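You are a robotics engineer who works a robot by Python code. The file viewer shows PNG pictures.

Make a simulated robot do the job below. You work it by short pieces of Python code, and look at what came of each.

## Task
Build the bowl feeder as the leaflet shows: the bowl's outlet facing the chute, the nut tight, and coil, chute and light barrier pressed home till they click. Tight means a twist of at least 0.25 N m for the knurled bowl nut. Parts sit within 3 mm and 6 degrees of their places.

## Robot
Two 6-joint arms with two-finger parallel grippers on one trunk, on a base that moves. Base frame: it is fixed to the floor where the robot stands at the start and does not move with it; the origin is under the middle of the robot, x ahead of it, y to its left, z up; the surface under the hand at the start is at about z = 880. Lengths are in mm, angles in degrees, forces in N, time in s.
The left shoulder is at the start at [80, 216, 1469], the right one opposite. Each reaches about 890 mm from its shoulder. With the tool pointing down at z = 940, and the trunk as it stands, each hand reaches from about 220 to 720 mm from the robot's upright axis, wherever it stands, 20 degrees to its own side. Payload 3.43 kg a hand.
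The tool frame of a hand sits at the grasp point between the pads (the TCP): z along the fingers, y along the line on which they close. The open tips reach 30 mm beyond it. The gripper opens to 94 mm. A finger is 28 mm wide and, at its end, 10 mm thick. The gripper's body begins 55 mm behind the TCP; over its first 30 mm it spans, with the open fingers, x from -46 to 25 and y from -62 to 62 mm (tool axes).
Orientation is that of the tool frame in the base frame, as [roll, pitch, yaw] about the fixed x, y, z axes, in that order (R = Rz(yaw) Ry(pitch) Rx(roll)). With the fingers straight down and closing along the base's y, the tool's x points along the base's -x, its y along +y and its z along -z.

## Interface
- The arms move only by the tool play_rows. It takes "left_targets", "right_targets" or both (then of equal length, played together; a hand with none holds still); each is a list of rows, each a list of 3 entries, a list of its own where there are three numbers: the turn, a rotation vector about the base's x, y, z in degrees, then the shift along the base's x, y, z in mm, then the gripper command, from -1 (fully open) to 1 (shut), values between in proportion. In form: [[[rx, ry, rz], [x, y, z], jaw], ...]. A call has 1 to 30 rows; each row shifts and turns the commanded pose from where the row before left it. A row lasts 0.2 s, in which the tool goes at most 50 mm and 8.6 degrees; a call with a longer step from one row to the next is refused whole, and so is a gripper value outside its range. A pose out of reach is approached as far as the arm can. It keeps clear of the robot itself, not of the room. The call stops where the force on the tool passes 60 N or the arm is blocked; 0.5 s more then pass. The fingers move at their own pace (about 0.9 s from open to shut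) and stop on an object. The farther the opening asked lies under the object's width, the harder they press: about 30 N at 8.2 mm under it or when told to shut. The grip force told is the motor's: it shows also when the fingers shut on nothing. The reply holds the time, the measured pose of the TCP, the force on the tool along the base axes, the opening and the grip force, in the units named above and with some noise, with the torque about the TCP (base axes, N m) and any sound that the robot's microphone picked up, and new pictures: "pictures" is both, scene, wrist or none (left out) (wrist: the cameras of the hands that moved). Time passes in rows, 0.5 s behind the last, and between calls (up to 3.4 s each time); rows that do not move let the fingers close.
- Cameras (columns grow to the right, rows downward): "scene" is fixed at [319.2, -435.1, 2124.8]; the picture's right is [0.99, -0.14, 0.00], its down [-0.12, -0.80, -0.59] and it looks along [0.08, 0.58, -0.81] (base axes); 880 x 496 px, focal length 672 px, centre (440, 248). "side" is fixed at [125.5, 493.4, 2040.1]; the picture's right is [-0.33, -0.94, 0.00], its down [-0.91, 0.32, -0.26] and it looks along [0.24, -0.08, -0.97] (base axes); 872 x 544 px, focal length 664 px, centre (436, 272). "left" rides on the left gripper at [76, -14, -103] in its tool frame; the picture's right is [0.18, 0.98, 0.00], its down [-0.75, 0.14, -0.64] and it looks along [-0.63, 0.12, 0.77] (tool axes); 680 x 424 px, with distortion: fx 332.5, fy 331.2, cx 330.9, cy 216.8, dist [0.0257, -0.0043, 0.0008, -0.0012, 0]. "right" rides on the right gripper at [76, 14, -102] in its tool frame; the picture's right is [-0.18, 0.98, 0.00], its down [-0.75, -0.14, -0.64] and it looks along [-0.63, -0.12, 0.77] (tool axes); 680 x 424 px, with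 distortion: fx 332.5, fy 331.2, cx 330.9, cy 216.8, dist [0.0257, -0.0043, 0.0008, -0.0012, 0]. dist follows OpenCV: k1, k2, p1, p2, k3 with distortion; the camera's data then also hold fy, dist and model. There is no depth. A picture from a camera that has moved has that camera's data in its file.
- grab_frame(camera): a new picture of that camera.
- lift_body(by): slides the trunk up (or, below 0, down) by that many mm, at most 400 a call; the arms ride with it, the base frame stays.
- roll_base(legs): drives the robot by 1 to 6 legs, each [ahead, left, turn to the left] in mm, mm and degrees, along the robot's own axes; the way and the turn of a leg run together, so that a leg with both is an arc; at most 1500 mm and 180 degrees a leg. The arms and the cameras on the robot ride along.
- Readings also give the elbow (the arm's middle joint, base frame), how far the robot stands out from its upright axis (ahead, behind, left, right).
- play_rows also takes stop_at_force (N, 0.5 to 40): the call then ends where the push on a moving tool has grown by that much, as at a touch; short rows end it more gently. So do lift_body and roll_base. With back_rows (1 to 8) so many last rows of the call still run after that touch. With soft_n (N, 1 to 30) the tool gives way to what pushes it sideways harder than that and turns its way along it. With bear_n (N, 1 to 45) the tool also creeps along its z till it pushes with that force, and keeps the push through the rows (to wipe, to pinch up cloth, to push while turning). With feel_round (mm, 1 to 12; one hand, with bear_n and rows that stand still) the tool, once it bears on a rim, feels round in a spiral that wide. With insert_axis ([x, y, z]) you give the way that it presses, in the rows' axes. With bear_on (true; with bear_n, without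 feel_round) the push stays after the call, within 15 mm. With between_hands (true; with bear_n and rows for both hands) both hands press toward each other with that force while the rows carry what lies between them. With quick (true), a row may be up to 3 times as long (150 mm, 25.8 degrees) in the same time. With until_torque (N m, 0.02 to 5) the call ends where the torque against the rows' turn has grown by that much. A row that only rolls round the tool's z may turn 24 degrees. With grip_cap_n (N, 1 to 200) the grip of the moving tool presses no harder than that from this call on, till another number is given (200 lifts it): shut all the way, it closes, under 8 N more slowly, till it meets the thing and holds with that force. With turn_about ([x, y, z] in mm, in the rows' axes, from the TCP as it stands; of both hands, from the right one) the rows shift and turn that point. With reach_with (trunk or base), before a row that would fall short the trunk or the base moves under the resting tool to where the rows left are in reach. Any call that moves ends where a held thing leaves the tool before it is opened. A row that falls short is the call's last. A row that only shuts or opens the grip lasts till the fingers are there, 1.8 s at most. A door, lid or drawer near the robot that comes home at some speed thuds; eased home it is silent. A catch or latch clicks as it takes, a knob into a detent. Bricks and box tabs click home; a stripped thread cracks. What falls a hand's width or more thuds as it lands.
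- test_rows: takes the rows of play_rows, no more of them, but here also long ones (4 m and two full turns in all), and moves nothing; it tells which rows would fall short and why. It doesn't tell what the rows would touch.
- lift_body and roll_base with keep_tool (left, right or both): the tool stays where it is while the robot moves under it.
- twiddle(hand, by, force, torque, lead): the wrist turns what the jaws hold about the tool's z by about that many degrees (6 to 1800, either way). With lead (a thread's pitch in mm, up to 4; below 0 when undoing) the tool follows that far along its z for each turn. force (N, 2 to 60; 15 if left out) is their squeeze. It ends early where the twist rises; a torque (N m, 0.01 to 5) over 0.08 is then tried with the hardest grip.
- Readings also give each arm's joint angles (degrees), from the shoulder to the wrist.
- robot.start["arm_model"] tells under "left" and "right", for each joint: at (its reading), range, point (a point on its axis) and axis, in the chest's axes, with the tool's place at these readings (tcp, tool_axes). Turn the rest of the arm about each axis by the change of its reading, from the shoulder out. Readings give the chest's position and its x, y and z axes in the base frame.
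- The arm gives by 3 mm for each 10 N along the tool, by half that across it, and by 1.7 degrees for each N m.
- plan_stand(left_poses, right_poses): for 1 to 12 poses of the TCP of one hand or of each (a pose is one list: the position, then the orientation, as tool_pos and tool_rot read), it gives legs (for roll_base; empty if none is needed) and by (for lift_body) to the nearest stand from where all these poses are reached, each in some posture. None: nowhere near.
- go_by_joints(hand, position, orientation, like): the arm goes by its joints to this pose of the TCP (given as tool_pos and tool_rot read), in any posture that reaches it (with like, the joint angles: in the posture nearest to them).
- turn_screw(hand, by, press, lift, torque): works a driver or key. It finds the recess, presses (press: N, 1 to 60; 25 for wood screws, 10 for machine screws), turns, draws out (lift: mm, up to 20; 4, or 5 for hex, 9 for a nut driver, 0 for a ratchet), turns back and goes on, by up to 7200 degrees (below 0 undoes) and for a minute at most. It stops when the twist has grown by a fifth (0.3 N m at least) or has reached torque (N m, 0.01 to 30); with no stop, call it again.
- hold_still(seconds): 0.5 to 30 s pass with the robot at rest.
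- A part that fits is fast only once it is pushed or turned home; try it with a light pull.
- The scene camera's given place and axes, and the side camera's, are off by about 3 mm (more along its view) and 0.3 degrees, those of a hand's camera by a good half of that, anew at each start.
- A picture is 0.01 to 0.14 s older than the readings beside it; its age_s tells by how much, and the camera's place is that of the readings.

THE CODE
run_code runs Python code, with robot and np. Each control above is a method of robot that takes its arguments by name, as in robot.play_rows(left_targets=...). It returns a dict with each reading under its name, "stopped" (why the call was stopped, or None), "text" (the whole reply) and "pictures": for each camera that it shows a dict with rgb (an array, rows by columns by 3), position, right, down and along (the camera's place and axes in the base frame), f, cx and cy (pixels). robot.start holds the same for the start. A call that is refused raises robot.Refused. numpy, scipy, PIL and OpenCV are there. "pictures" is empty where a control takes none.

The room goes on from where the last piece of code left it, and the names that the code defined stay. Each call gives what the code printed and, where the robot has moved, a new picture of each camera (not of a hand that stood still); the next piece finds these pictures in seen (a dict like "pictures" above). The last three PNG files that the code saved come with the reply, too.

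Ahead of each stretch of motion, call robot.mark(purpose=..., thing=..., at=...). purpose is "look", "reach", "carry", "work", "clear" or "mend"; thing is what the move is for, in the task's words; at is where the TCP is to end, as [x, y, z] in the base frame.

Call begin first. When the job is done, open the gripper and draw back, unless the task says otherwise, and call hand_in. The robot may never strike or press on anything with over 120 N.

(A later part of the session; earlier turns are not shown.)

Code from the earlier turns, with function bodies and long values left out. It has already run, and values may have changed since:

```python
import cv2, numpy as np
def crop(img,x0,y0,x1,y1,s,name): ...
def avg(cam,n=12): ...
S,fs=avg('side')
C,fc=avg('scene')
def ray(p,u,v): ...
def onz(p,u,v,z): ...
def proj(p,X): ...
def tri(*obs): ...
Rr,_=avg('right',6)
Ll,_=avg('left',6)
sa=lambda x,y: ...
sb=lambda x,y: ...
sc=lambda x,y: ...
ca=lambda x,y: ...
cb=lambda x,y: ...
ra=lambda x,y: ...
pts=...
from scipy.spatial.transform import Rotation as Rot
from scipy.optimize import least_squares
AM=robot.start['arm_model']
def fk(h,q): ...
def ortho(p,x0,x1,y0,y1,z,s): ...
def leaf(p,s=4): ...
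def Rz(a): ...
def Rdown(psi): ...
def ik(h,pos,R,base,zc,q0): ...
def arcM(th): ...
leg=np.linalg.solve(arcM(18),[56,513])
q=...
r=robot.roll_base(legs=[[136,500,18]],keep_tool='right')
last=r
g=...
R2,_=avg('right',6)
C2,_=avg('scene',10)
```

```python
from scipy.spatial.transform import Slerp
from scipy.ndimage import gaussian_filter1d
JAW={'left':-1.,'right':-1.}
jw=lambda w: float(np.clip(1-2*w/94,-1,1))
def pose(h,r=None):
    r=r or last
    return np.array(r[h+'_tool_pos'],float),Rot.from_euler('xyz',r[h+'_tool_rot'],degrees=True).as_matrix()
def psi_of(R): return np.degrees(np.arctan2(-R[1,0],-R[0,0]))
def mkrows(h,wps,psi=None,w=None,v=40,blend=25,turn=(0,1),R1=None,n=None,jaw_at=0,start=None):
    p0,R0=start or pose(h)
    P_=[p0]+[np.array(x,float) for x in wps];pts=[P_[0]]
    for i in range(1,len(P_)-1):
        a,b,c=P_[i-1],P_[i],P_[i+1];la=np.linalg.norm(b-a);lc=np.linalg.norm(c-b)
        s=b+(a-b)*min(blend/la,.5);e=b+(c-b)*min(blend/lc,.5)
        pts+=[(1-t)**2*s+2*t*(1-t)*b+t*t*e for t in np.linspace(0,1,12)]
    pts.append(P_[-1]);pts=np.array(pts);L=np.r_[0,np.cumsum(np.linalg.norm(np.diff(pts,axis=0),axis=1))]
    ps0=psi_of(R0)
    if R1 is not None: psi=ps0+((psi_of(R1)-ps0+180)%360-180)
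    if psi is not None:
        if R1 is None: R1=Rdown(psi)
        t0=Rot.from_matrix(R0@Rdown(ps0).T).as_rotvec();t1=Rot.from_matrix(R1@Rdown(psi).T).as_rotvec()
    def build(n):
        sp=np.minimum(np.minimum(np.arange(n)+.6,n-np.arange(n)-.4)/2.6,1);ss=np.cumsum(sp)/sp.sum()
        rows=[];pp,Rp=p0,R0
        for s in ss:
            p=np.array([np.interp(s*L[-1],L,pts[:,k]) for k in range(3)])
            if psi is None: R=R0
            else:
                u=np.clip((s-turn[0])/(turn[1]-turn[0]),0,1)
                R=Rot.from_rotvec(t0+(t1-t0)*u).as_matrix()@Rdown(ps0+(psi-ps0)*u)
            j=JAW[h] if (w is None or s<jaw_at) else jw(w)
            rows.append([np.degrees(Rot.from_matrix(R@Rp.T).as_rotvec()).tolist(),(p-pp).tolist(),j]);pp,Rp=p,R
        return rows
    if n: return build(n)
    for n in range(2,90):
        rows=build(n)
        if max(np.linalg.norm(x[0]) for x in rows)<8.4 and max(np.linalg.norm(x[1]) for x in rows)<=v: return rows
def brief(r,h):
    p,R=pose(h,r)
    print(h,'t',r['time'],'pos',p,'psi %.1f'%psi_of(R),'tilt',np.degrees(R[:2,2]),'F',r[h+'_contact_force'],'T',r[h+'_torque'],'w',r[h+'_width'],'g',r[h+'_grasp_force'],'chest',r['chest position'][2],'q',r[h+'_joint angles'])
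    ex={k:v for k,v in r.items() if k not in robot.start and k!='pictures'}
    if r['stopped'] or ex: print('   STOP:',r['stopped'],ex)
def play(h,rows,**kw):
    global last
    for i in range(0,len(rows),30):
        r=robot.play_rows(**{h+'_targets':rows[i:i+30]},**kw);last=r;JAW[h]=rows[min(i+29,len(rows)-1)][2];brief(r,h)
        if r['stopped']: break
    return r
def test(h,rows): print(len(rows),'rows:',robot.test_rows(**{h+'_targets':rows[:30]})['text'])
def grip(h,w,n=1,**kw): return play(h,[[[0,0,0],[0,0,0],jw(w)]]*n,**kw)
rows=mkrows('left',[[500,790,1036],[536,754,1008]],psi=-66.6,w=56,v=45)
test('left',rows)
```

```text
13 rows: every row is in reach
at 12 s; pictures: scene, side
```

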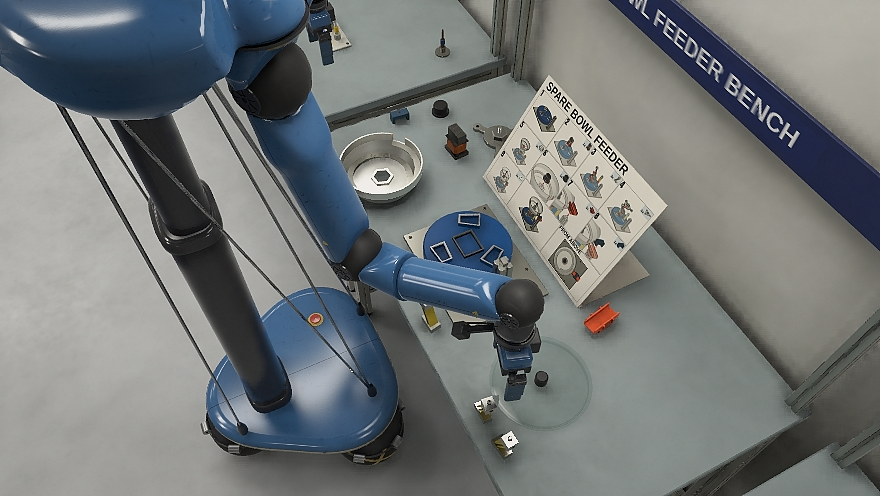

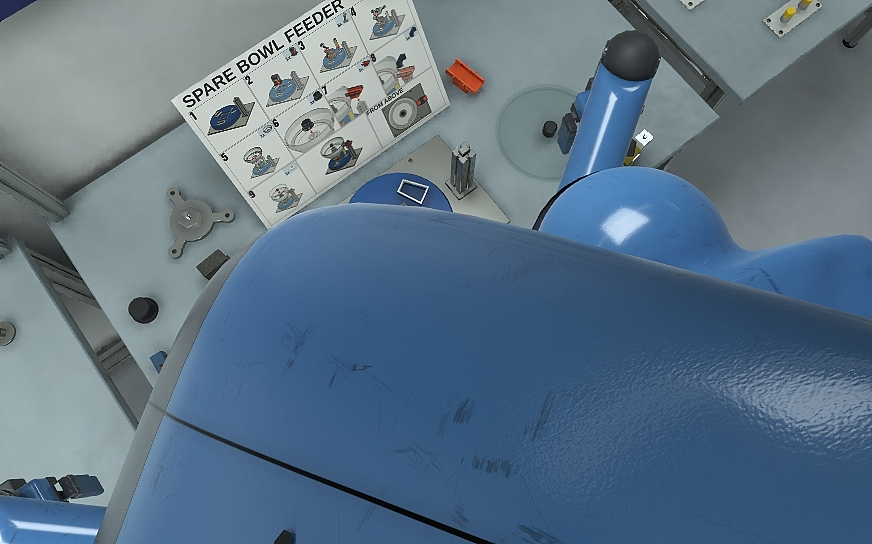

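```python
L1,_=avg('left',4)
r=play('left',rows)
L2,_=avg('left',6)
crop(L2['rgb'],0,0,680,300,2.4,'a.png')
```

```text
left t 15.1 pos [ 535.3  753.2 1005.8] psi -66.8 tilt [0.2 0.3] F [-0.3, -0.3, 0.1] T [0.0, -0.01, -0.02] w 55.9 g 0.0 chest 1506.7 q [-16.5, 18.5, 0.0, 84.7, -0.3, -103.0, -67.8]
   STOP: None {"left joints allow a turn about the tool's z of": [100.0, -240.0]}
at 15 s; pictures: scene, left, side, a.png
```

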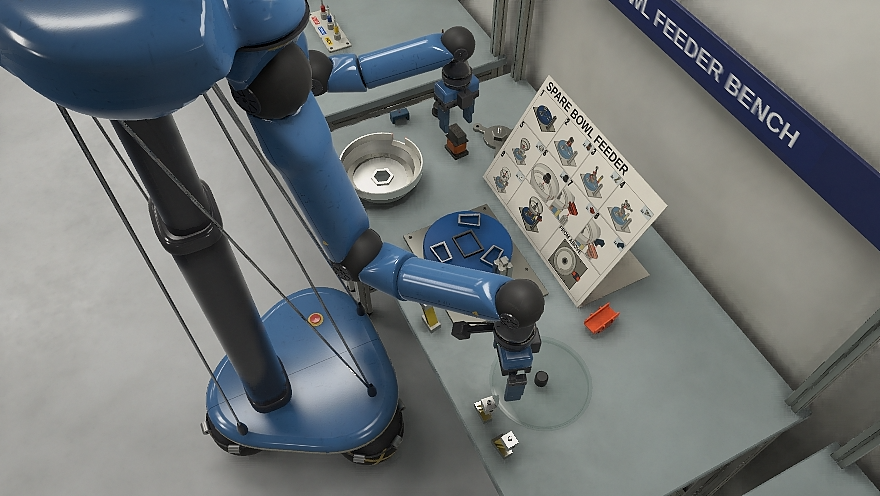

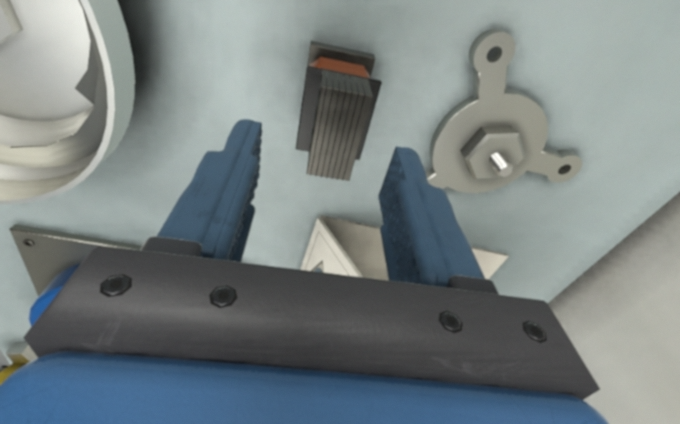

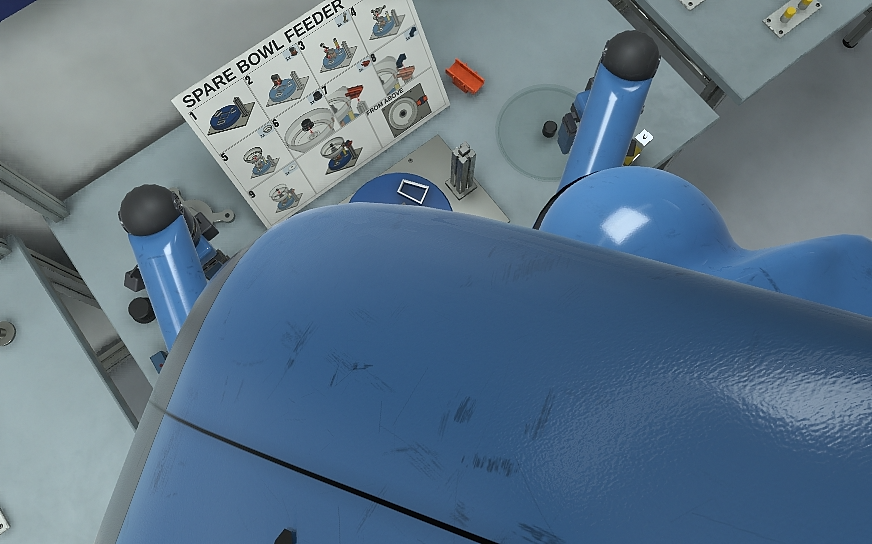

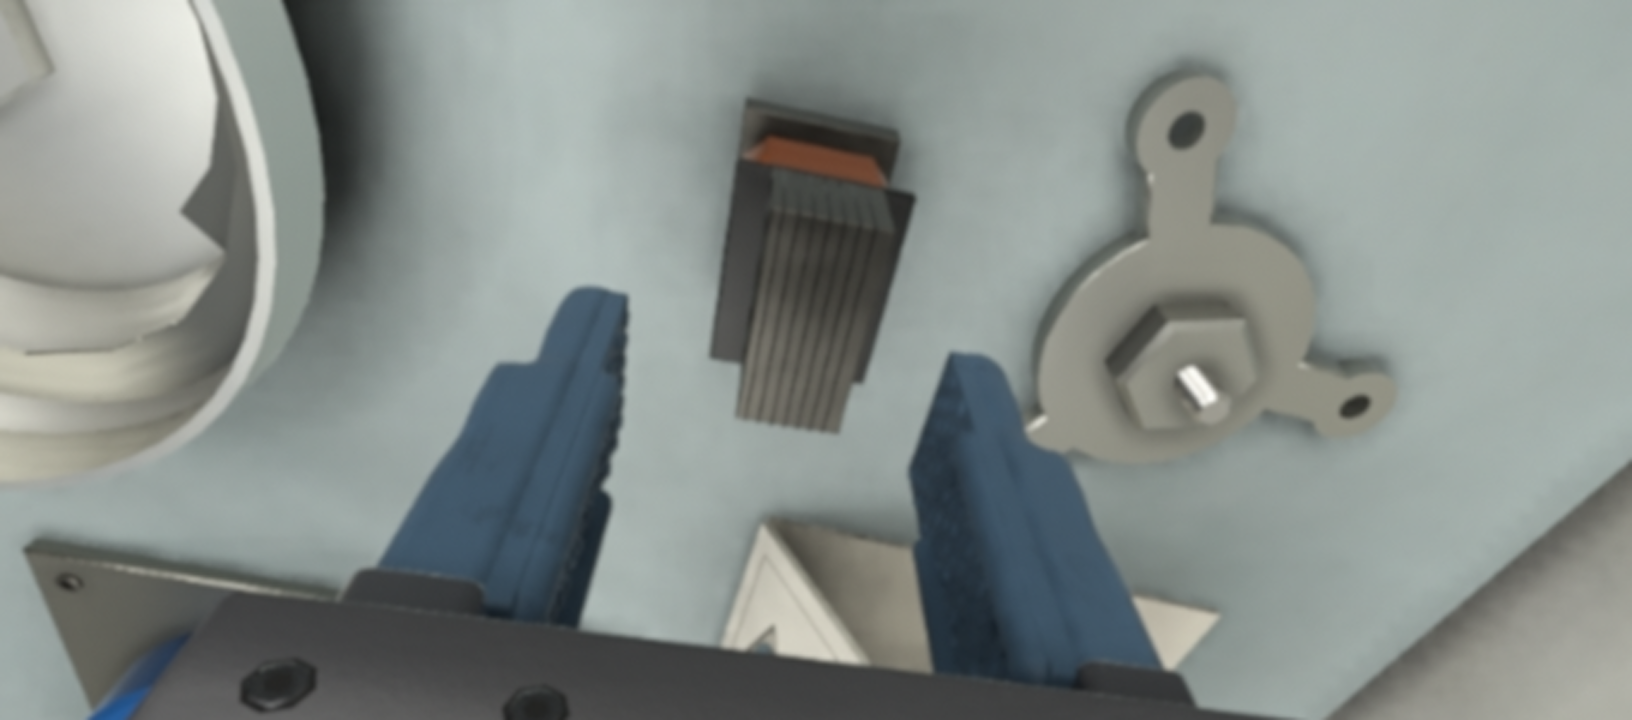

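```python
for p_,n_ in ((S,'side'),(C,'scene'),(C2,'scene'),(Rr,'right'),(R2,'right'),(Ll,'left'),(L1,'left'),(L2,'left')): p_['cam']=n_
_avg=avg
def shot(cam,n=6):
    p,_=_avg(cam,n);p['cam']=cam
    if cam in('left','right'): p['tool']=pose(cam)
    return p
def Z(p,x0,y0,s): 
    o=.5 if 'dist' in p else 0
    return lambda x,y:(p,x0+x/s-o,y0+y/s-o)
def view(p,x0,y0,x1,y1,s,name,gam=1):
    im=p['rgb'] if gam==1 else (255*(p['rgb']/255.)**gam).astype(np.uint8)
    crop(im,x0,y0,x1,y1,s,name);return Z(p,x0,y0,s)
l2=view(L2,280,20,600,230,5,'a.png',.8)
l2f=Z(L2,0,0,2.4)
```

```text
at 15 s; pictures: a.png
```

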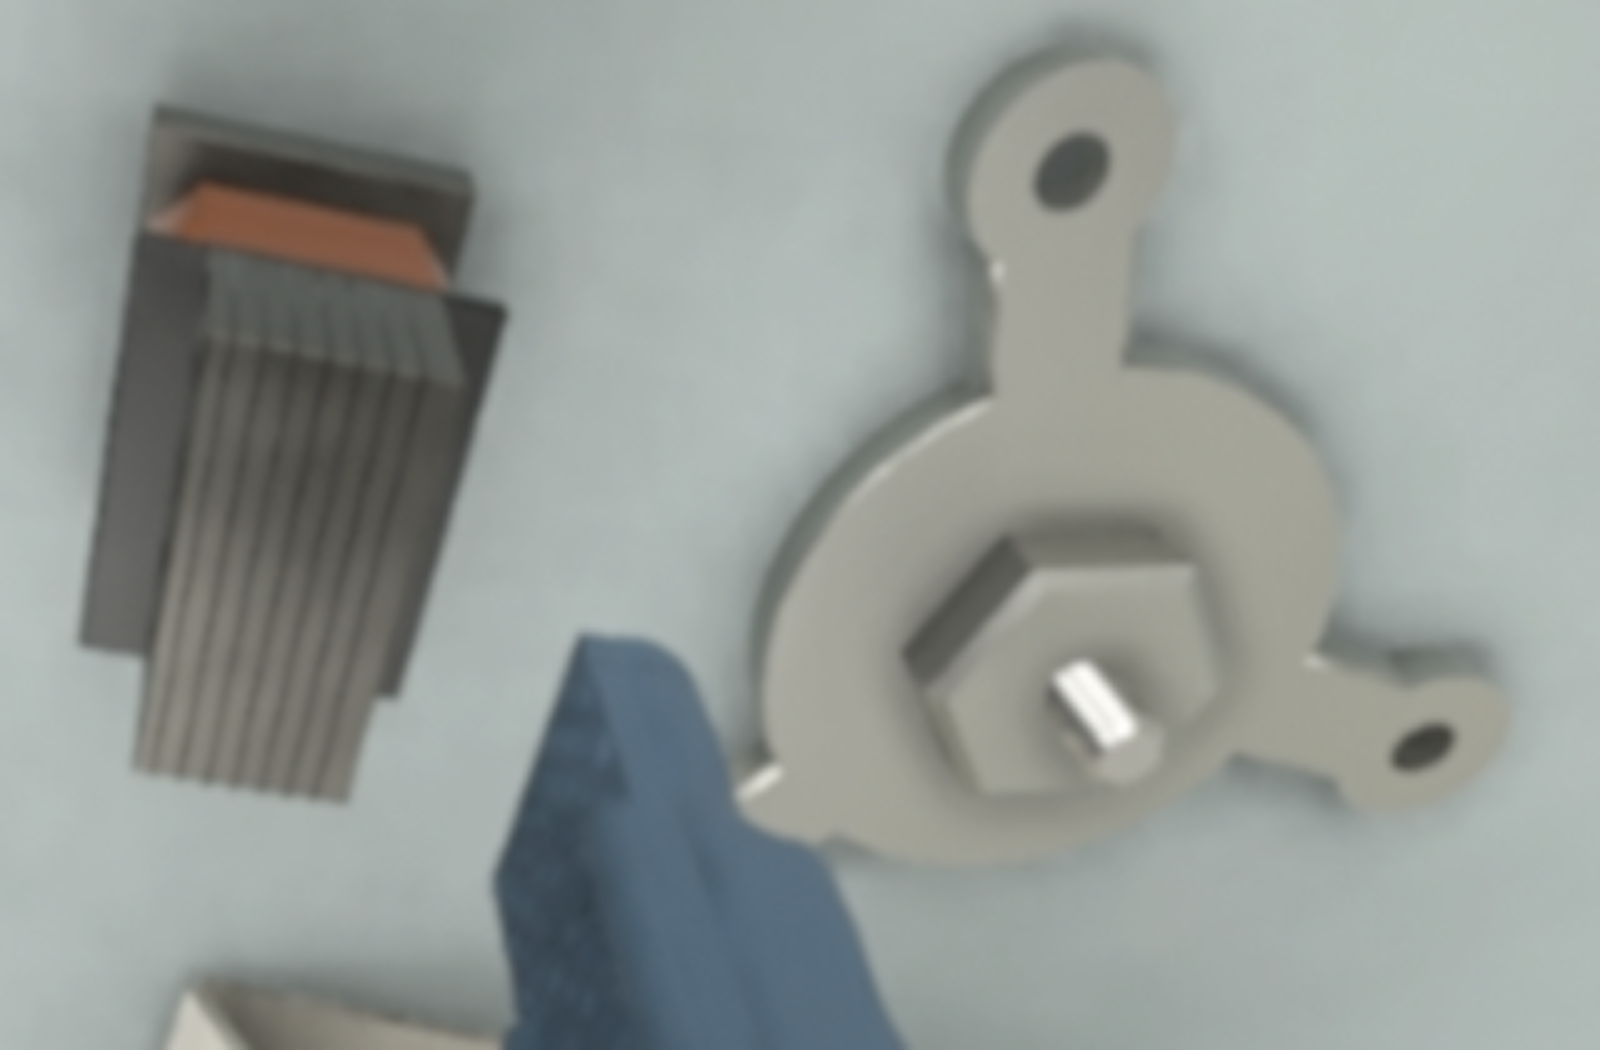

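```python
r2=Z(R2,90,0,6); c8=Z(C,460,330,8); lb=Z(Ll,0,120,7); lc=Z(Ll,480,60,4); cbowl=Z(C2,325,115,10)
OBS={k:list(v) for k,v in pts.items() if k not in('coil1','ch1','ch2','ch3','ch4','tenon','spr2pin','spr3pin','spr1pin','stud')}
OBS['coil4'].append(l2(208,338));OBS['coil1b'].append(l2(463,385));OBS['coil3'].append(l2(133,770));OBS['coil2'].append(l2(350,804))
OBS['sphole'].append(l2(1072,172));OBS['sphole2']=[l2(1423,747),sb(313,115)]
OBS['scr1'].append(l2f(69,582));OBS['plate1'].append(l2f(24,549))
OBS['bar'].append((L1,74.5,196.5))
OBS['fl1']=[l2(138,233),cb(806,353)];OBS['fl2']=[l2(78,645),cb(880,427)];OBS['fl3']=[l2(397,699),cb(974,391)]
OBS['stud']=[l2(1124,748),sb(381,227),cb(1186,303)]
OBS['s2a']=[ra(722,345),r2(765,326),c8(213,655)]
OBS['s2b']=[ra(972,229),r2(1011,207),c8(165,553)]
OBS['s2c']=[ra(1116,484),r2(1143,462),c8(255,524)]
OBS['s2d']=[ra(880,583),r2(908,568),c8(299,621)]
OBS['s3a']=[ra(131,775),r2(157,776),c8(389,952)]
OBS['s3b']=[ra(288,648),r2(322,641),c8(325,857),sc(1286,638)]
OBS['s3c']=[ra(494,822),r2(514,823),c8(411,803),sc(1228,582)]
OBS['s3d']=[ra(336,932),r2(349,944),c8(474,900),sc(1290,533)]
OBS['spr1b'].append(lb(229,815))
# bowl inner hexagon
OBS['bh1']=[lc(490,541),sb(934,908),cbowl(622,661)]
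OBS['bh2']=[lc(577,451),sb(962,975),cbowl(535,671)]
OBS['bh3']=[lc(712,418),sb(920,1020),cbowl(486,614)]
OBS['bh4']=[lc(747,488),sb(863,1010),cbowl(523,559)]
OBS['bh5']=[lc(651,576),sb(843,953),cbowl(608,551)]
OBS['bh6']=[lc(527,599),sb(885,902),cbowl(657,602)]
for k in ['bh1','bh2','bh3','bh4','bh5','bh6','s2a','s2b','s3b','s3c','spr1b','fl1','fl2','fl3','stud']: print(k,*tri(*OBS[k]))
```

```text
bh1 [353.83 666.57 895.56] [2.33, 2.56, 4.01]
bh2 [330.77 663.8  898.35] [3.09, 1.45, 2.24]
bh3 [320.66 681.94 898.98] [3.33, 1.15, 2.34]
bh4 [331.2  699.07 899.12] [4.12, 2.04, 2.23]
bh5 [352.43 700.09 897.72] [4.46, 2.27, 2.49]
bh6 [363.07 681.7  897.57] [3.43, 1.55, 2.9]
s2a [477.11  27.62 955.01] [2.19, 2.23, 4.42]
s2b [471.34  52.1  958.55] [2.73, 2.79, 5.49]
s3b [493.54 -23.44 957.43] [3.18, 3.21, 5.18, 2.19]
s3c [513.96 -14.1  959.16] [2.29, 2.25, 4.44, 1.63]
spr1b [401.14 293.14 963.02] [0.33, 2.54, 2.22]
fl1 [509.46 769.16 926.59] [1.58, 1.58]
fl2 [528.38 725.91 929.77] [0.65, 0.65]
fl3 [564.95 740.62 928.09] [1.08, 1.08]
stud [651.41 783.92 919.25] [2.83, 0.65, 2.19]
at 15 s; pictures: none, as the robot has not moved
```

```python
CAMS=['scene','side','left','right'];CORR={c:np.zeros(6) for c in CAMS};PCORR={}
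def corr(p,c=None,e=None):
    c=CORR[p['cam']] if c is None else c
    e=PCORR.get(id(p),np.zeros(6)) if e is None else e
    M=np.stack([p['right'],p['down'],p['along']],1);U,_,Vt=np.linalg.svd(M);M=U@Vt;d=c+e
    M2=M@Rot.from_rotvec(np.radians(d[3:])).as_matrix()
    q=dict(p);q['position']=p['position']+M@d[:3];q['right'],q['down'],q['along']=M2.T;return q
def T(*obs): return tri(*[(corr(p),u,v) for p,u,v in obs])
def O(o,z): return onz(corr(o[0]),o[1],o[2],z)
SAMEZ=[['scr1','scr2','scr3','scr4'],['plate1','plate2'],['cs1','cs2','cs3','cs4'],['A1','A2','A3','B1','B2','B3','B4','C1','C2','C3'],['coil1b','coil2','coil3','coil4'],['fl1','fl2','fl3'],['sphole','sphole2'],['out1','out2'],['spr1a','spr1b','spr1c','spr1d','s2a','s2b','s2c','s2d','s3a','s3b','s3c','s3d'],['bh%d'%i for i in range(1,7)]]
def BA(show=True):
    global PT
    names=list(OBS);pics={id(o[0]):o[0] for v in OBS.values() for o in v};wp=[i for i in pics if 'dist' in pics[i]]
    by={i:[(n,o[1],o[2]) for n,k in enumerate(names) for o in OBS[k] if id(o[0])==i] for i in pics}
    x0=np.r_[np.zeros(24+6*len(wp)),np.concatenate([tri(*OBS[k])[0] for k in names])];n0=24+6*len(wp)
    sig=np.r_[[3,3,5,.3,.3,.3]*2,[1.7,1.7,2.5,.18,.18,.18]*2,[.5,.5,.5,.08,.08,.08]*len(wp)]
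    def f(x,det=False):
        X=x[n0:].reshape(-1,3);res=[x[:n0]/sig]
        for i,p in pics.items():
            k=CAMS.index(p['cam']);e=x[24+6*wp.index(i):30+6*wp.index(i)] if i in wp else np.zeros(6)
            b=np.array(by[i]);d=proj(corr(p,x[6*k:6*k+6],e),X[b[:,0].astype(int)])-b[:,1:]
            res.append(d.ravel()/(.6 if i in wp else .45))
            if det:
                for bb,dd in zip(b,d):
                    if np.abs(dd).max()>1.3: print('  outlier',names[int(bb[0])],p['cam'],dd)
        for g in SAMEZ:
            z=X[[names.index(k) for k in g if k in names],2];res.append((z-z.mean())/.2)
        return np.concatenate(res)
    s=least_squares(f,x0,loss='soft_l1',f_scale=2);x=s.x;f(x,True)
    for k,c in enumerate(CAMS): CORR[c]=x[6*k:6*k+6];print(c,CORR[c])
    for j,i in enumerate(wp): PCORR[i]=x[24+6*j:30+6*j]
    PT=dict(zip(names,x[n0:].reshape(-1,3)))
    if show:
        for k in (names if show is True else show): print(k,PT[k],end='; ')
BA()
```

```text
outlier plate1 side [ 4.52 40.58]
  outlier scr1 side [ 3.67 36.41]
  outlier bh1 side [1.38 1.48]
  outlier plate1 scene [-32.69  -0.95]
  outlier scr1 scene [-29.61  -1.16]
  outlier plate1 left [175.55   0.69]
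  outlier scr1 left [148.98   0.79]
  outlier bh1 left [0.21 1.72]
scene [-0.44 -0.24 -0.32  0.24  0.12 -0.09]
side [-0.07 -1.87 -4.56 -0.12 -0.24  0.22]
left [-1.76 -2.71  0.93 -0.63  1.63 -0.13]
right [ 1.69 -0.65 -6.45 -0.04  0.03  0.16]
plate1 [505.06 587.64 889.38]; plate2 [668.08 305.56 889.37]; scr1 [505.03 571.61 893.04]; scr2 [633.89 372.72 893.04]; scr3 [449.14 313.06 893.03]; scr4 [389.59 496.21 893.07]; cs1 [524.62 471.21 931.01]; cs2 [543.43 413.3  931.01]; cs3 [497.62 398.32 931.  ]; cs4 [478.52 455.74 931.01]; B1 [552.7  510.49 935.31]; B2 [545.46 474.66 935.31]; B3 [497.23 489.92 935.28]; B4 [502.75 515.24 935.33]; C1 [460.52 444.15 935.3 ]; C2 [470.78 395.96 935.32]; C3 [445.37 386.96 935.31]; A1 [566.29 418.97 935.29]; A2 [584.92 401.88 935.32]; A3 [529.37 386.13 935.32]; coil2 [559.67 743.11 958.25]; coil3 [538.09 733.67 958.25]; coil4 [519.35 775.64 958.35]; coil1b [540.51 785.26 958.36]; nut [520.31 911.84 910.11]; bar [409.33 899.36 907.18]; sphole [605.58 832.04 895.3 ]; out1 [411.53 763.22 946.72]; out2 [379.44 783.19 946.7 ]; spr1a [413.36 276.75 961.48]; spr1b [403.36 299.38 961.45]; spr1c [383.2  288.02 961.46]; spr1d [394.02 266.92 961.45]; lid [602.17 105.95 911.33]; sphole2 [717.54 811.12 895.27]; fl1 [513.01 772.86 933.4 ]; fl2 [531.76 730.82 933.44]; fl3 [567.04 746.02 933.38]; stud [654.28 789.79 923.37]; s2a [474.79  31.29 961.41]; s2b [470.15  54.72 961.5 ]; s2c [491.38  59.37 961.49]; s2d [496.19  35.63 961.44]; s3a [501.5  -42.66 961.44]; s3b [492.23 -19.77 961.45]; s3c [512.57 -11.51 961.52]; s3d [521.76 -34.73 961.49]; bh1 [353.94 672.7  898.3 ]; bh2 [331.64 671.8  898.39]; bh3 [321.27 690.13 898.4 ]; bh4 [332.35 708.31 898.46]; bh5 [353.76 708.23 898.4 ]; bh6 [364.18 689.48 898.36];
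at 15 s; pictures: none, as the robot has not moved
```

```python
OBS['scr1'].pop();OBS['plate1'].pop();OBS['scr4'].append(l2f(69,582));OBS['plate4']=[l2f(24,549),ca(79,273),(Ll,382.5,179)];SAMEZ[1].append('plate4')
OBS['bh1'][1]=sb(941,915)
BA()
c=np.array([PT[k] for k in['coil1b','coil2','coil3','coil4']]);print('\ncoil',c.mean(0),np.degrees(np.arctan2(*(c[1]-c[0]+c[2]-c[3])[[1,0]])),np.linalg.norm(c[1]-c[0]),np.linalg.norm(c[1]-c[2]))
print('base',O(l2(156,104),880),O(l2(470,171),880))
```

```text
scene [ 2.07 -0.59  1.08  0.05  0.14 -0.27]
side [-0.33 -1.24  1.03  0.05 -0.12  0.06]
left [ 1.85 -0.98  1.66 -0.06  0.23 -0.  ]
right [-0.05  0.69 -2.29 -0.09  0.    0.09]
plate1 [584.06 569.57 886.97]; plate2 [670.89 302.64 886.96]; scr1 [576.38 554.61 888.93]; scr2 [637.03 369.91 888.92]; scr3 [452.36 309.81 888.92]; scr4 [391.4  494.48 888.91]; cs1 [527.12 468.01 927.67]; cs2 [546.11 410.23 927.67]; cs3 [500.36 395.16 927.65]; cs4 [481.09 452.44 927.66]; B1 [555.05 507.29 931.97]; B2 [547.93 471.51 931.97]; B3 [499.67 486.64 931.93]; B4 [505.11 511.92 931.99]; C1 [463.12 440.84 931.96]; C2 [473.52 392.75 931.98]; C3 [448.14 383.69 931.97]; A1 [568.94 415.96 931.96]; A2 [587.62 398.94 931.98]; A3 [532.12 383.07 931.99]; coil2 [561.19 739.42 953.42]; coil3 [539.   729.87 953.44]; coil4 [520.44 773.35 953.44]; coil1b [542.35 783.   953.45]; nut [521.73 907.81 905.73]; bar [410.33 893.23 906.35]; sphole [607.67 829.78 889.8 ]; out1 [413.4  759.39 942.44]; out2 [381.29 779.21 942.41]; spr1a [416.25 273.54 959.1 ]; spr1b [405.63 294.75 959.12]; spr1c [386.09 284.73 959.07]; spr1d [396.95 263.69 959.07]; lid [605.6  103.23 909.09]; sphole2 [719.15 806.54 889.79]; fl1 [513.14 770.87 928.43]; fl2 [531.65 727.21 928.49]; fl3 [567.94 742.51 928.45]; stud [655.66 786.13 919.24];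 s2a [478.32  28.53 959.04]; s2b [473.66  51.99 959.12]; s2c [494.9   56.65 959.11]; s2d [499.74  32.89 959.07]; s3a [505.14 -45.56 959.07]; s3b [495.84 -22.62 959.08]; s3c [516.21 -14.33 959.15]; s3d [525.44 -37.59 959.12]; bh1 [355.13 667.93 895.16]; bh2 [333.78 667.98 895.25]; bh3 [323.65 686.06 895.25]; bh4 [334.73 703.56 895.27]; bh5 [356.05 703.37 895.2 ]; bh6 [366.2  684.9  895.17]; plate4 [376.01 502.43 886.99]; 
coil [540.74 756.41 953.44] -66.7537321927939 47.47668951114273 24.156625180705284
base [512.4  772.26 880.  ] [549.27 788.02 880.  ]
at 15 s; pictures: none, as the robot has not moved
```

```python
L2['tool']=pose('left');Ll['tool']=pose('left',robot.start);Rr['tool']=pose('right',robot.start)
def mount(p):
    t,R=p['tool'];return R.T@(p['position']-t),R.T@np.stack([p['right'],p['down'],p['along']],1)
for p_ in (Ll,L2,Rr): print(mount(p_)[0],np.round(mount(p_)[1].T,4).tolist())
lf=view(Ll,170,90,490,250,5,'a.png',.7)
rf=view(Rr,180,90,500,250,5,'b.png',.7)
```

```text
[  75.2   -13.22 -103.22] [[0.1831, 0.9831, 0.001], [-0.7533, 0.1409, -0.6425], [-0.6317, 0.1169, 0.7663]]
[  76.25  -14.04 -104.21] [[0.1874, 0.9823, -0.0005], [-0.7535, 0.1435, -0.6417], [-0.6303, 0.1207, 0.7669]]
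[  76.55   13.67 -102.53] [[-0.1826, 0.9832, -0.0008], [-0.7538, -0.1405, -0.642], [-0.6314, -0.1167, 0.7667]]
at 15 s; pictures: a.png, b.png
```

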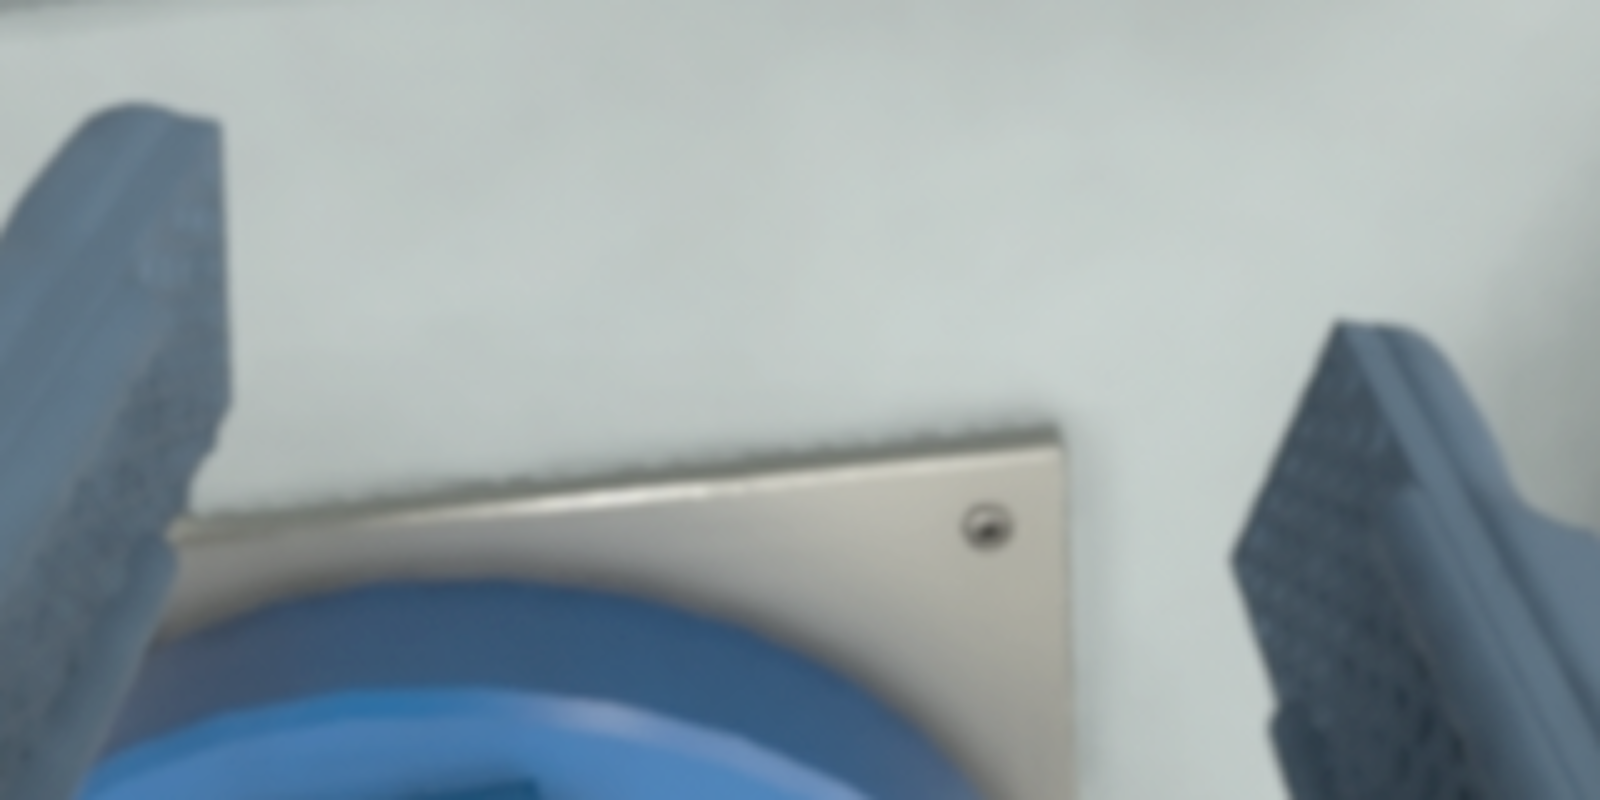

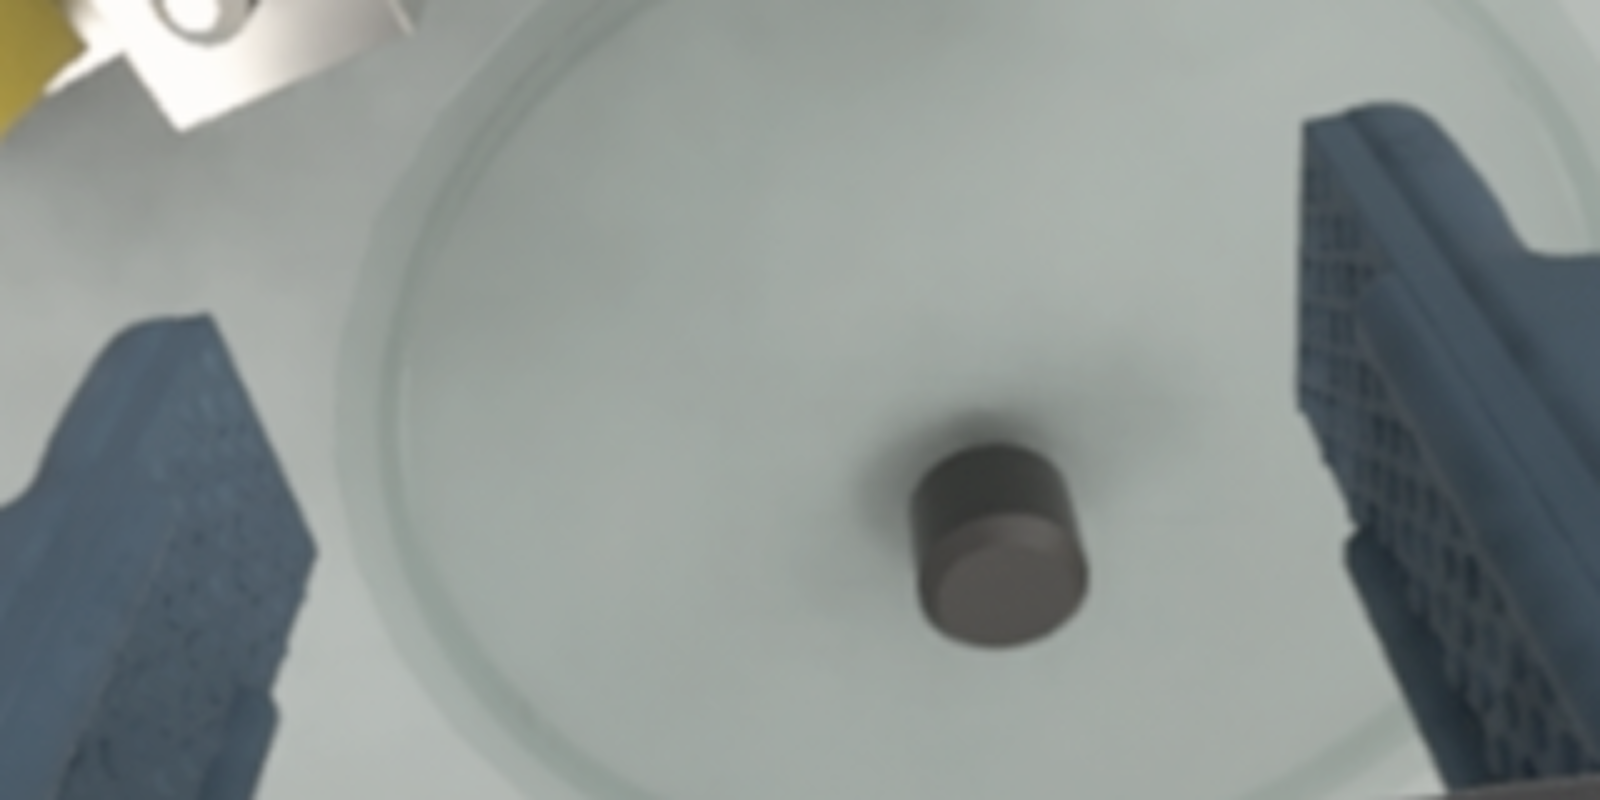

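```python
MS={'left':[mount(Ll),mount(L2)],'right':[mount(Rr)]}
MT={'left':np.array([76,-13.8,-103.3]),'right':np.array([76,13.8,-102.3])}
MR={h:Rot.from_matrix([m[1] for m in MS[h]]).mean().as_matrix() for h in MS}
def toolcam(h,c=True):
    p=dict(Ll if h=='left' else Rr);p['position']=MT[h];p['right'],p['down'],p['along']=MR[h].T
    return corr(p,None,np.zeros(6)) if c else p
tips={'left':[lf(220,122),lf(231,405),lf(1338,320),lf(1231,560),l2(582,635),l2(493,880)],'right':[rf(210,315),rf(317,552),rf(1303,122),rf(1298,405)]}
for h in tips:
    for c_ in (False,True):
        print(h,c_,[onz(toolcam(h,c_),o[1],o[2],30)[:2] for o in tips[h]])
```

```text
left False [array([ 12.03, -51.08]), array([-15.86, -51.17]), array([11.81, 46.9 ]), array([-15.89,  46.9 ]), array([11.77, 27.63]), array([-15.77,  27.3 ])]
left True [array([ 12.87, -48.08]), array([-14.61, -48.09]), array([12.76, 48.58]), array([-14.59,  48.66]), array([12.7 , 29.53]), array([-14.48,  29.29])]
right False [array([ 12.8 , -47.29]), array([-14.12, -47.25]), array([13.27, 47.9 ]), array([-14.47,  48.16])]
right True [array([ 12.51, -48.17]), array([-14.91, -48.19]), array([12.83, 48.65]), array([-15.43,  48.9 ])]
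at 15 s; pictures: none, as the robot has not moved
```

```python
import inspect
def tipres(x,h,g):
    p=corr(toolcam(h,False),x,np.zeros(6));zt,hw,hx=g
    X=[[hx,-hw,zt],[-hx,-hw,zt],[hx,hw,zt],[-hx,hw,zt]]
    return ((proj(p,X)-np.array([o[1:] for o in tips[h][:4]]))/.8).ravel()
ZFIX={}
def BA(show=True):
    global PT,TIP
    names=list(OBS);pics={id(o[0]):o[0] for v in OBS.values() for o in v};wp=[i for i in pics if 'dist' in pics[i]]
    by={i:np.array([(n,o[1],o[2]) for n,k in enumerate(names) for o in OBS[k] if id(o[0])==i]) for i in pics}
    n0=27+6*len(wp);x0=np.r_[np.zeros(n0),np.concatenate([T(*OBS[k])[0] for k in names])]
    x0[:24]=np.concatenate([CORR[c] for c in CAMS])
    sig=np.r_[[3,3,5,.3,.3,.3]*2,[1.7,1.7,2.5,.18,.18,.18]*2,[.3,.3,.3,.05,.05,.05]*len(wp),[1,.7,.5]]
    def f(x,det=False):
        X=x[n0:].reshape(-1,3);res=[x[:n0]/sig];g=x[n0-3:n0]+[30,47.3,14]
        res+=[tipres(x[12:18],'left',g),tipres(x[18:24],'right',g)]
        for i,p in pics.items():
            k=CAMS.index(p['cam']);e=x[24+6*wp.index(i):30+6*wp.index(i)] if i in wp else np.zeros(6)
            b=by[i];d=proj(corr(p,x[6*k:6*k+6],e),X[b[:,0].astype(int)])-b[:,1:]
            res.append(d.ravel()/(.6 if i in wp else .45))
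            if det:
                for bb,dd in zip(b,d):
                    if np.abs(dd).max()>1.4: print('  outlier',names[int(bb[0])],p['cam'],dd)
        for gg in SAMEZ:
            z=X[[names.index(k) for k in gg if k in names],2];res.append((z-z.mean())/.2)
        return np.concatenate(res)
    s=least_squares(f,x0,loss='soft_l1',f_scale=2,max_nfev=12);x=s.x;f(x,True);TIP=x[n0-3:n0]+[30,47.3,14]
    for k,c in enumerate(CAMS): CORR[c]=x[6*k:6*k+6];print(c,CORR[c],end=' ')
    print('tip',TIP)
    for j,i in enumerate(wp): PCORR[i]=x[24+6*j:30+6*j]
    PT=dict(zip(names,x[n0:].reshape(-1,3)))
    if show:
        for k in (names if show is True else show): print(k,PT[k],end='; ')
        print()
OBS['lid']=[sc(724,517),rf(1004,588),c8(656,378)]
BA(['lid','coil2','fl1','cs1','A1','plate1'])
cc=np.mean([PT[k] for k in['coil1b','coil2','coil3','coil4']],0);print(cc, np.mean([PT['cs%d'%i] for i in range(1,5)],0))
rpose=pose
def campose(p,h):
    M=np.stack([p['right'],p['down'],p['along']],1);U,_,Vt=np.linalg.svd(M@MR[h].T);R=U@Vt
    return p['position']-R@MT[h],R
def pose(h,r=None):
    if r is not None: return rpose(h,r)
    p=robot.grab_frame(camera=h)['pictures'][h];t,R=rpose(h,last)
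    MS[h].append((R.T@(p['position']-t),R.T@np.stack([p['right'],p['down'],p['along']],1)))
    return campose(p,h)
print(pose('left')[0])
assert np.linalg.norm(cc[:2]-[540.5,756.4])<3
r=play('left',mkrows('left',[[cc[0],cc[1],990],[cc[0],cc[1],962]],psi=-66.8,v=18,blend=10))
print(pose('left')[0])
r=grip('left',0)
L3=shot('left')
```

```text
scene [ 1.28 -0.35  1.7   0.04  0.16 -0.28] side [-0.21 -0.76  1.52  0.05 -0.12  0.06] left [ 1.7  -1.61  2.17 -0.06  0.25 -0.03] right [-0.36 -0.   -1.17 -0.   -0.05  0.03] tip [29.48 47.81 13.66]
lid [606.55 102.56 908.04]; coil2 [561.08 739.46 952.55]; fl1 [512.96 770.91 927.54]; cs1 [526.96 467.96 926.94]; A1 [568.77 415.92 931.23]; plate1 [583.94 569.55 886.18]; 
[540.61 756.45 952.56] [513.5  431.41 926.94]
[ 535.16  753.51 1006.67]
left t 16.2 pos [541.2 756.8 962.6] psi -66.7 tilt [ 0.26 -0.1 ] F [-0.5, 0.4, 0.7] T [0.03, 0.0, 0.0] w 55.9 g 0.1 chest 1506.7 q [-15.9, 19.3, 0.0, 75.7, 0.2, -94.8, -68.3]
   STOP: None {"left joints allow a turn about the tool's z of": [100.0, -240.0]}
[540.53 757.4  962.9 ]
left t 18.2 pos [542.6 757.5 961.1] psi -66.7 tilt [ 0.12 -0.28] F [0.6, -0.2, -1.4] T [0.02, 0.02, 0.05] w 23.7 g 30.4 chest 1506.9 q [-15.8, 19.3, 0.0, 75.5, 0.3, -94.8, -68.4]
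   STOP: None {'left_mean force': [-0.3, -0.69, -0.26], 'right_mean force': [-0.08, 0.08, -0.04], "left joints allow a turn about the tool's z of": [100.0, -240.0]}
at 18 s; pictures: scene, left, side
```

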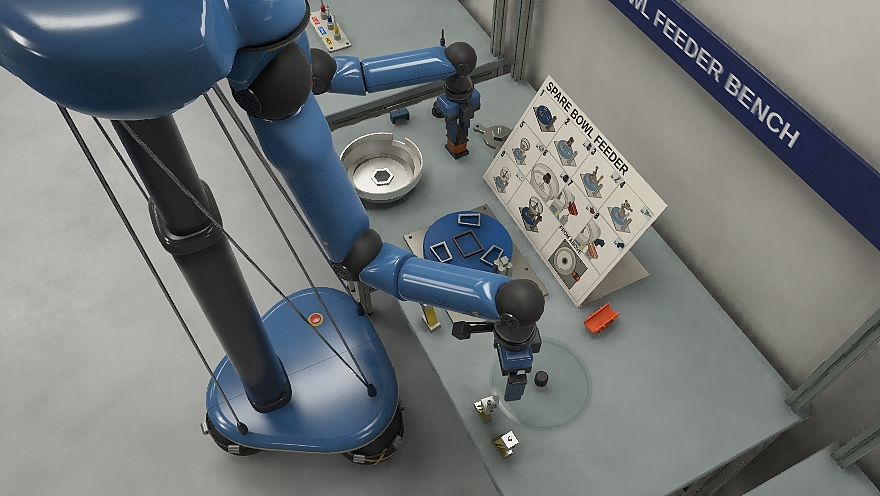

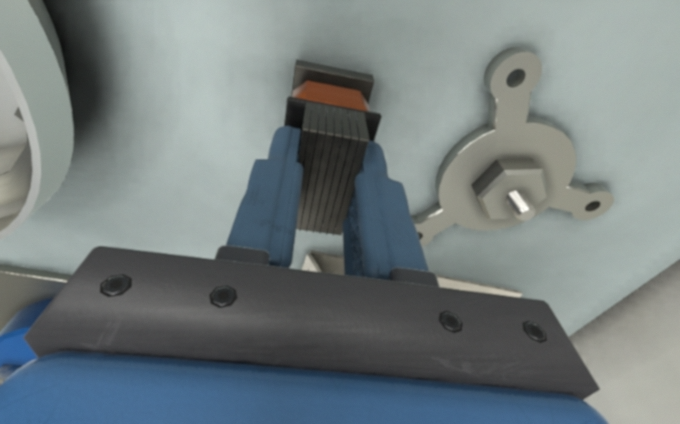

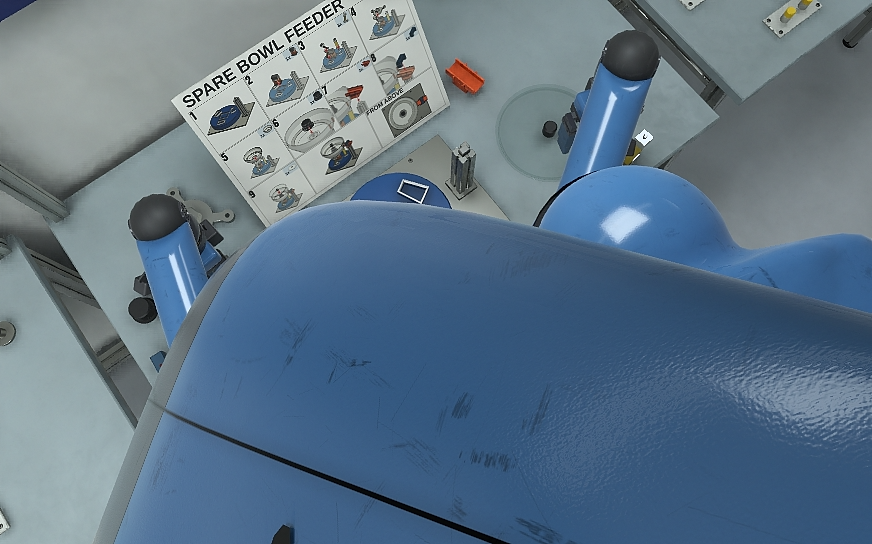

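```python
def brief(r,h):
    p,R=pose(h)
    print(h,'t',r['time'],'pos',p,'(read',r[h+'_tool_pos'],') psi %.1f'%psi_of(R),'tilt',np.degrees(R[:2,2]),'F',r.get(h+'_mean force',r[h+'_contact_force']),'T',r[h+'_torque'],'w',r[h+'_width'],'g',r[h+'_grasp_force'],'chest',r['chest position'][2],'q',np.round(r[h+'_joint angles']).astype(int).tolist())
    ex={k:v for k,v in r.items() if k not in robot.start and k!='pictures' and 'mean force' not in k and 'joints allow' not in k}
    if r['stopped'] or ex: print('   STOP:',r['stopped'],ex)
print(L3['tool'][0])
robot.mark(purpose='carry',thing='coil',at=[513.5,431.4,1003])
p0=pose('left')[0]
rows=mkrows('left',[[p0[0],p0[1],1000],[522,620,1038],[513.5,431.4,1036],[513.5,431.4,1022]],psi=-72,v=40,blend=30)
print(robot.test_rows(left_targets=rows)['text'])
r=play('left',rows)
L4=shot('left');l4=view(L4,150,0,510,220,4.5,'a.png',.8)
l3=view(L3,270,30,630,260,4.5,'b.png',.8)
```

```text
[541.4  757.78 961.53]
every row is in reach
left t 19.5 pos [ 527.74  666.47 1025.85] (read [528.4, 666.3, 1027.3] ) psi -68.6 tilt [-0.15  0.21] F [-0.6, -0.1, -0.2] T [0.02, 0.0, 0.0] w 0.0 g 24.0 chest 1506.8 q [-27, 19, 0, 88, 0, -107, -59]
   STOP: stopped in row 5 (left hand): the held thing left the tool; the commanded pose is now the measured one {'stopped in row 5 (left hand)': 'the held thing left the tool; the commanded pose is now the measured one'}
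at 19 s; pictures: scene, left, side, a.png, b.png
```

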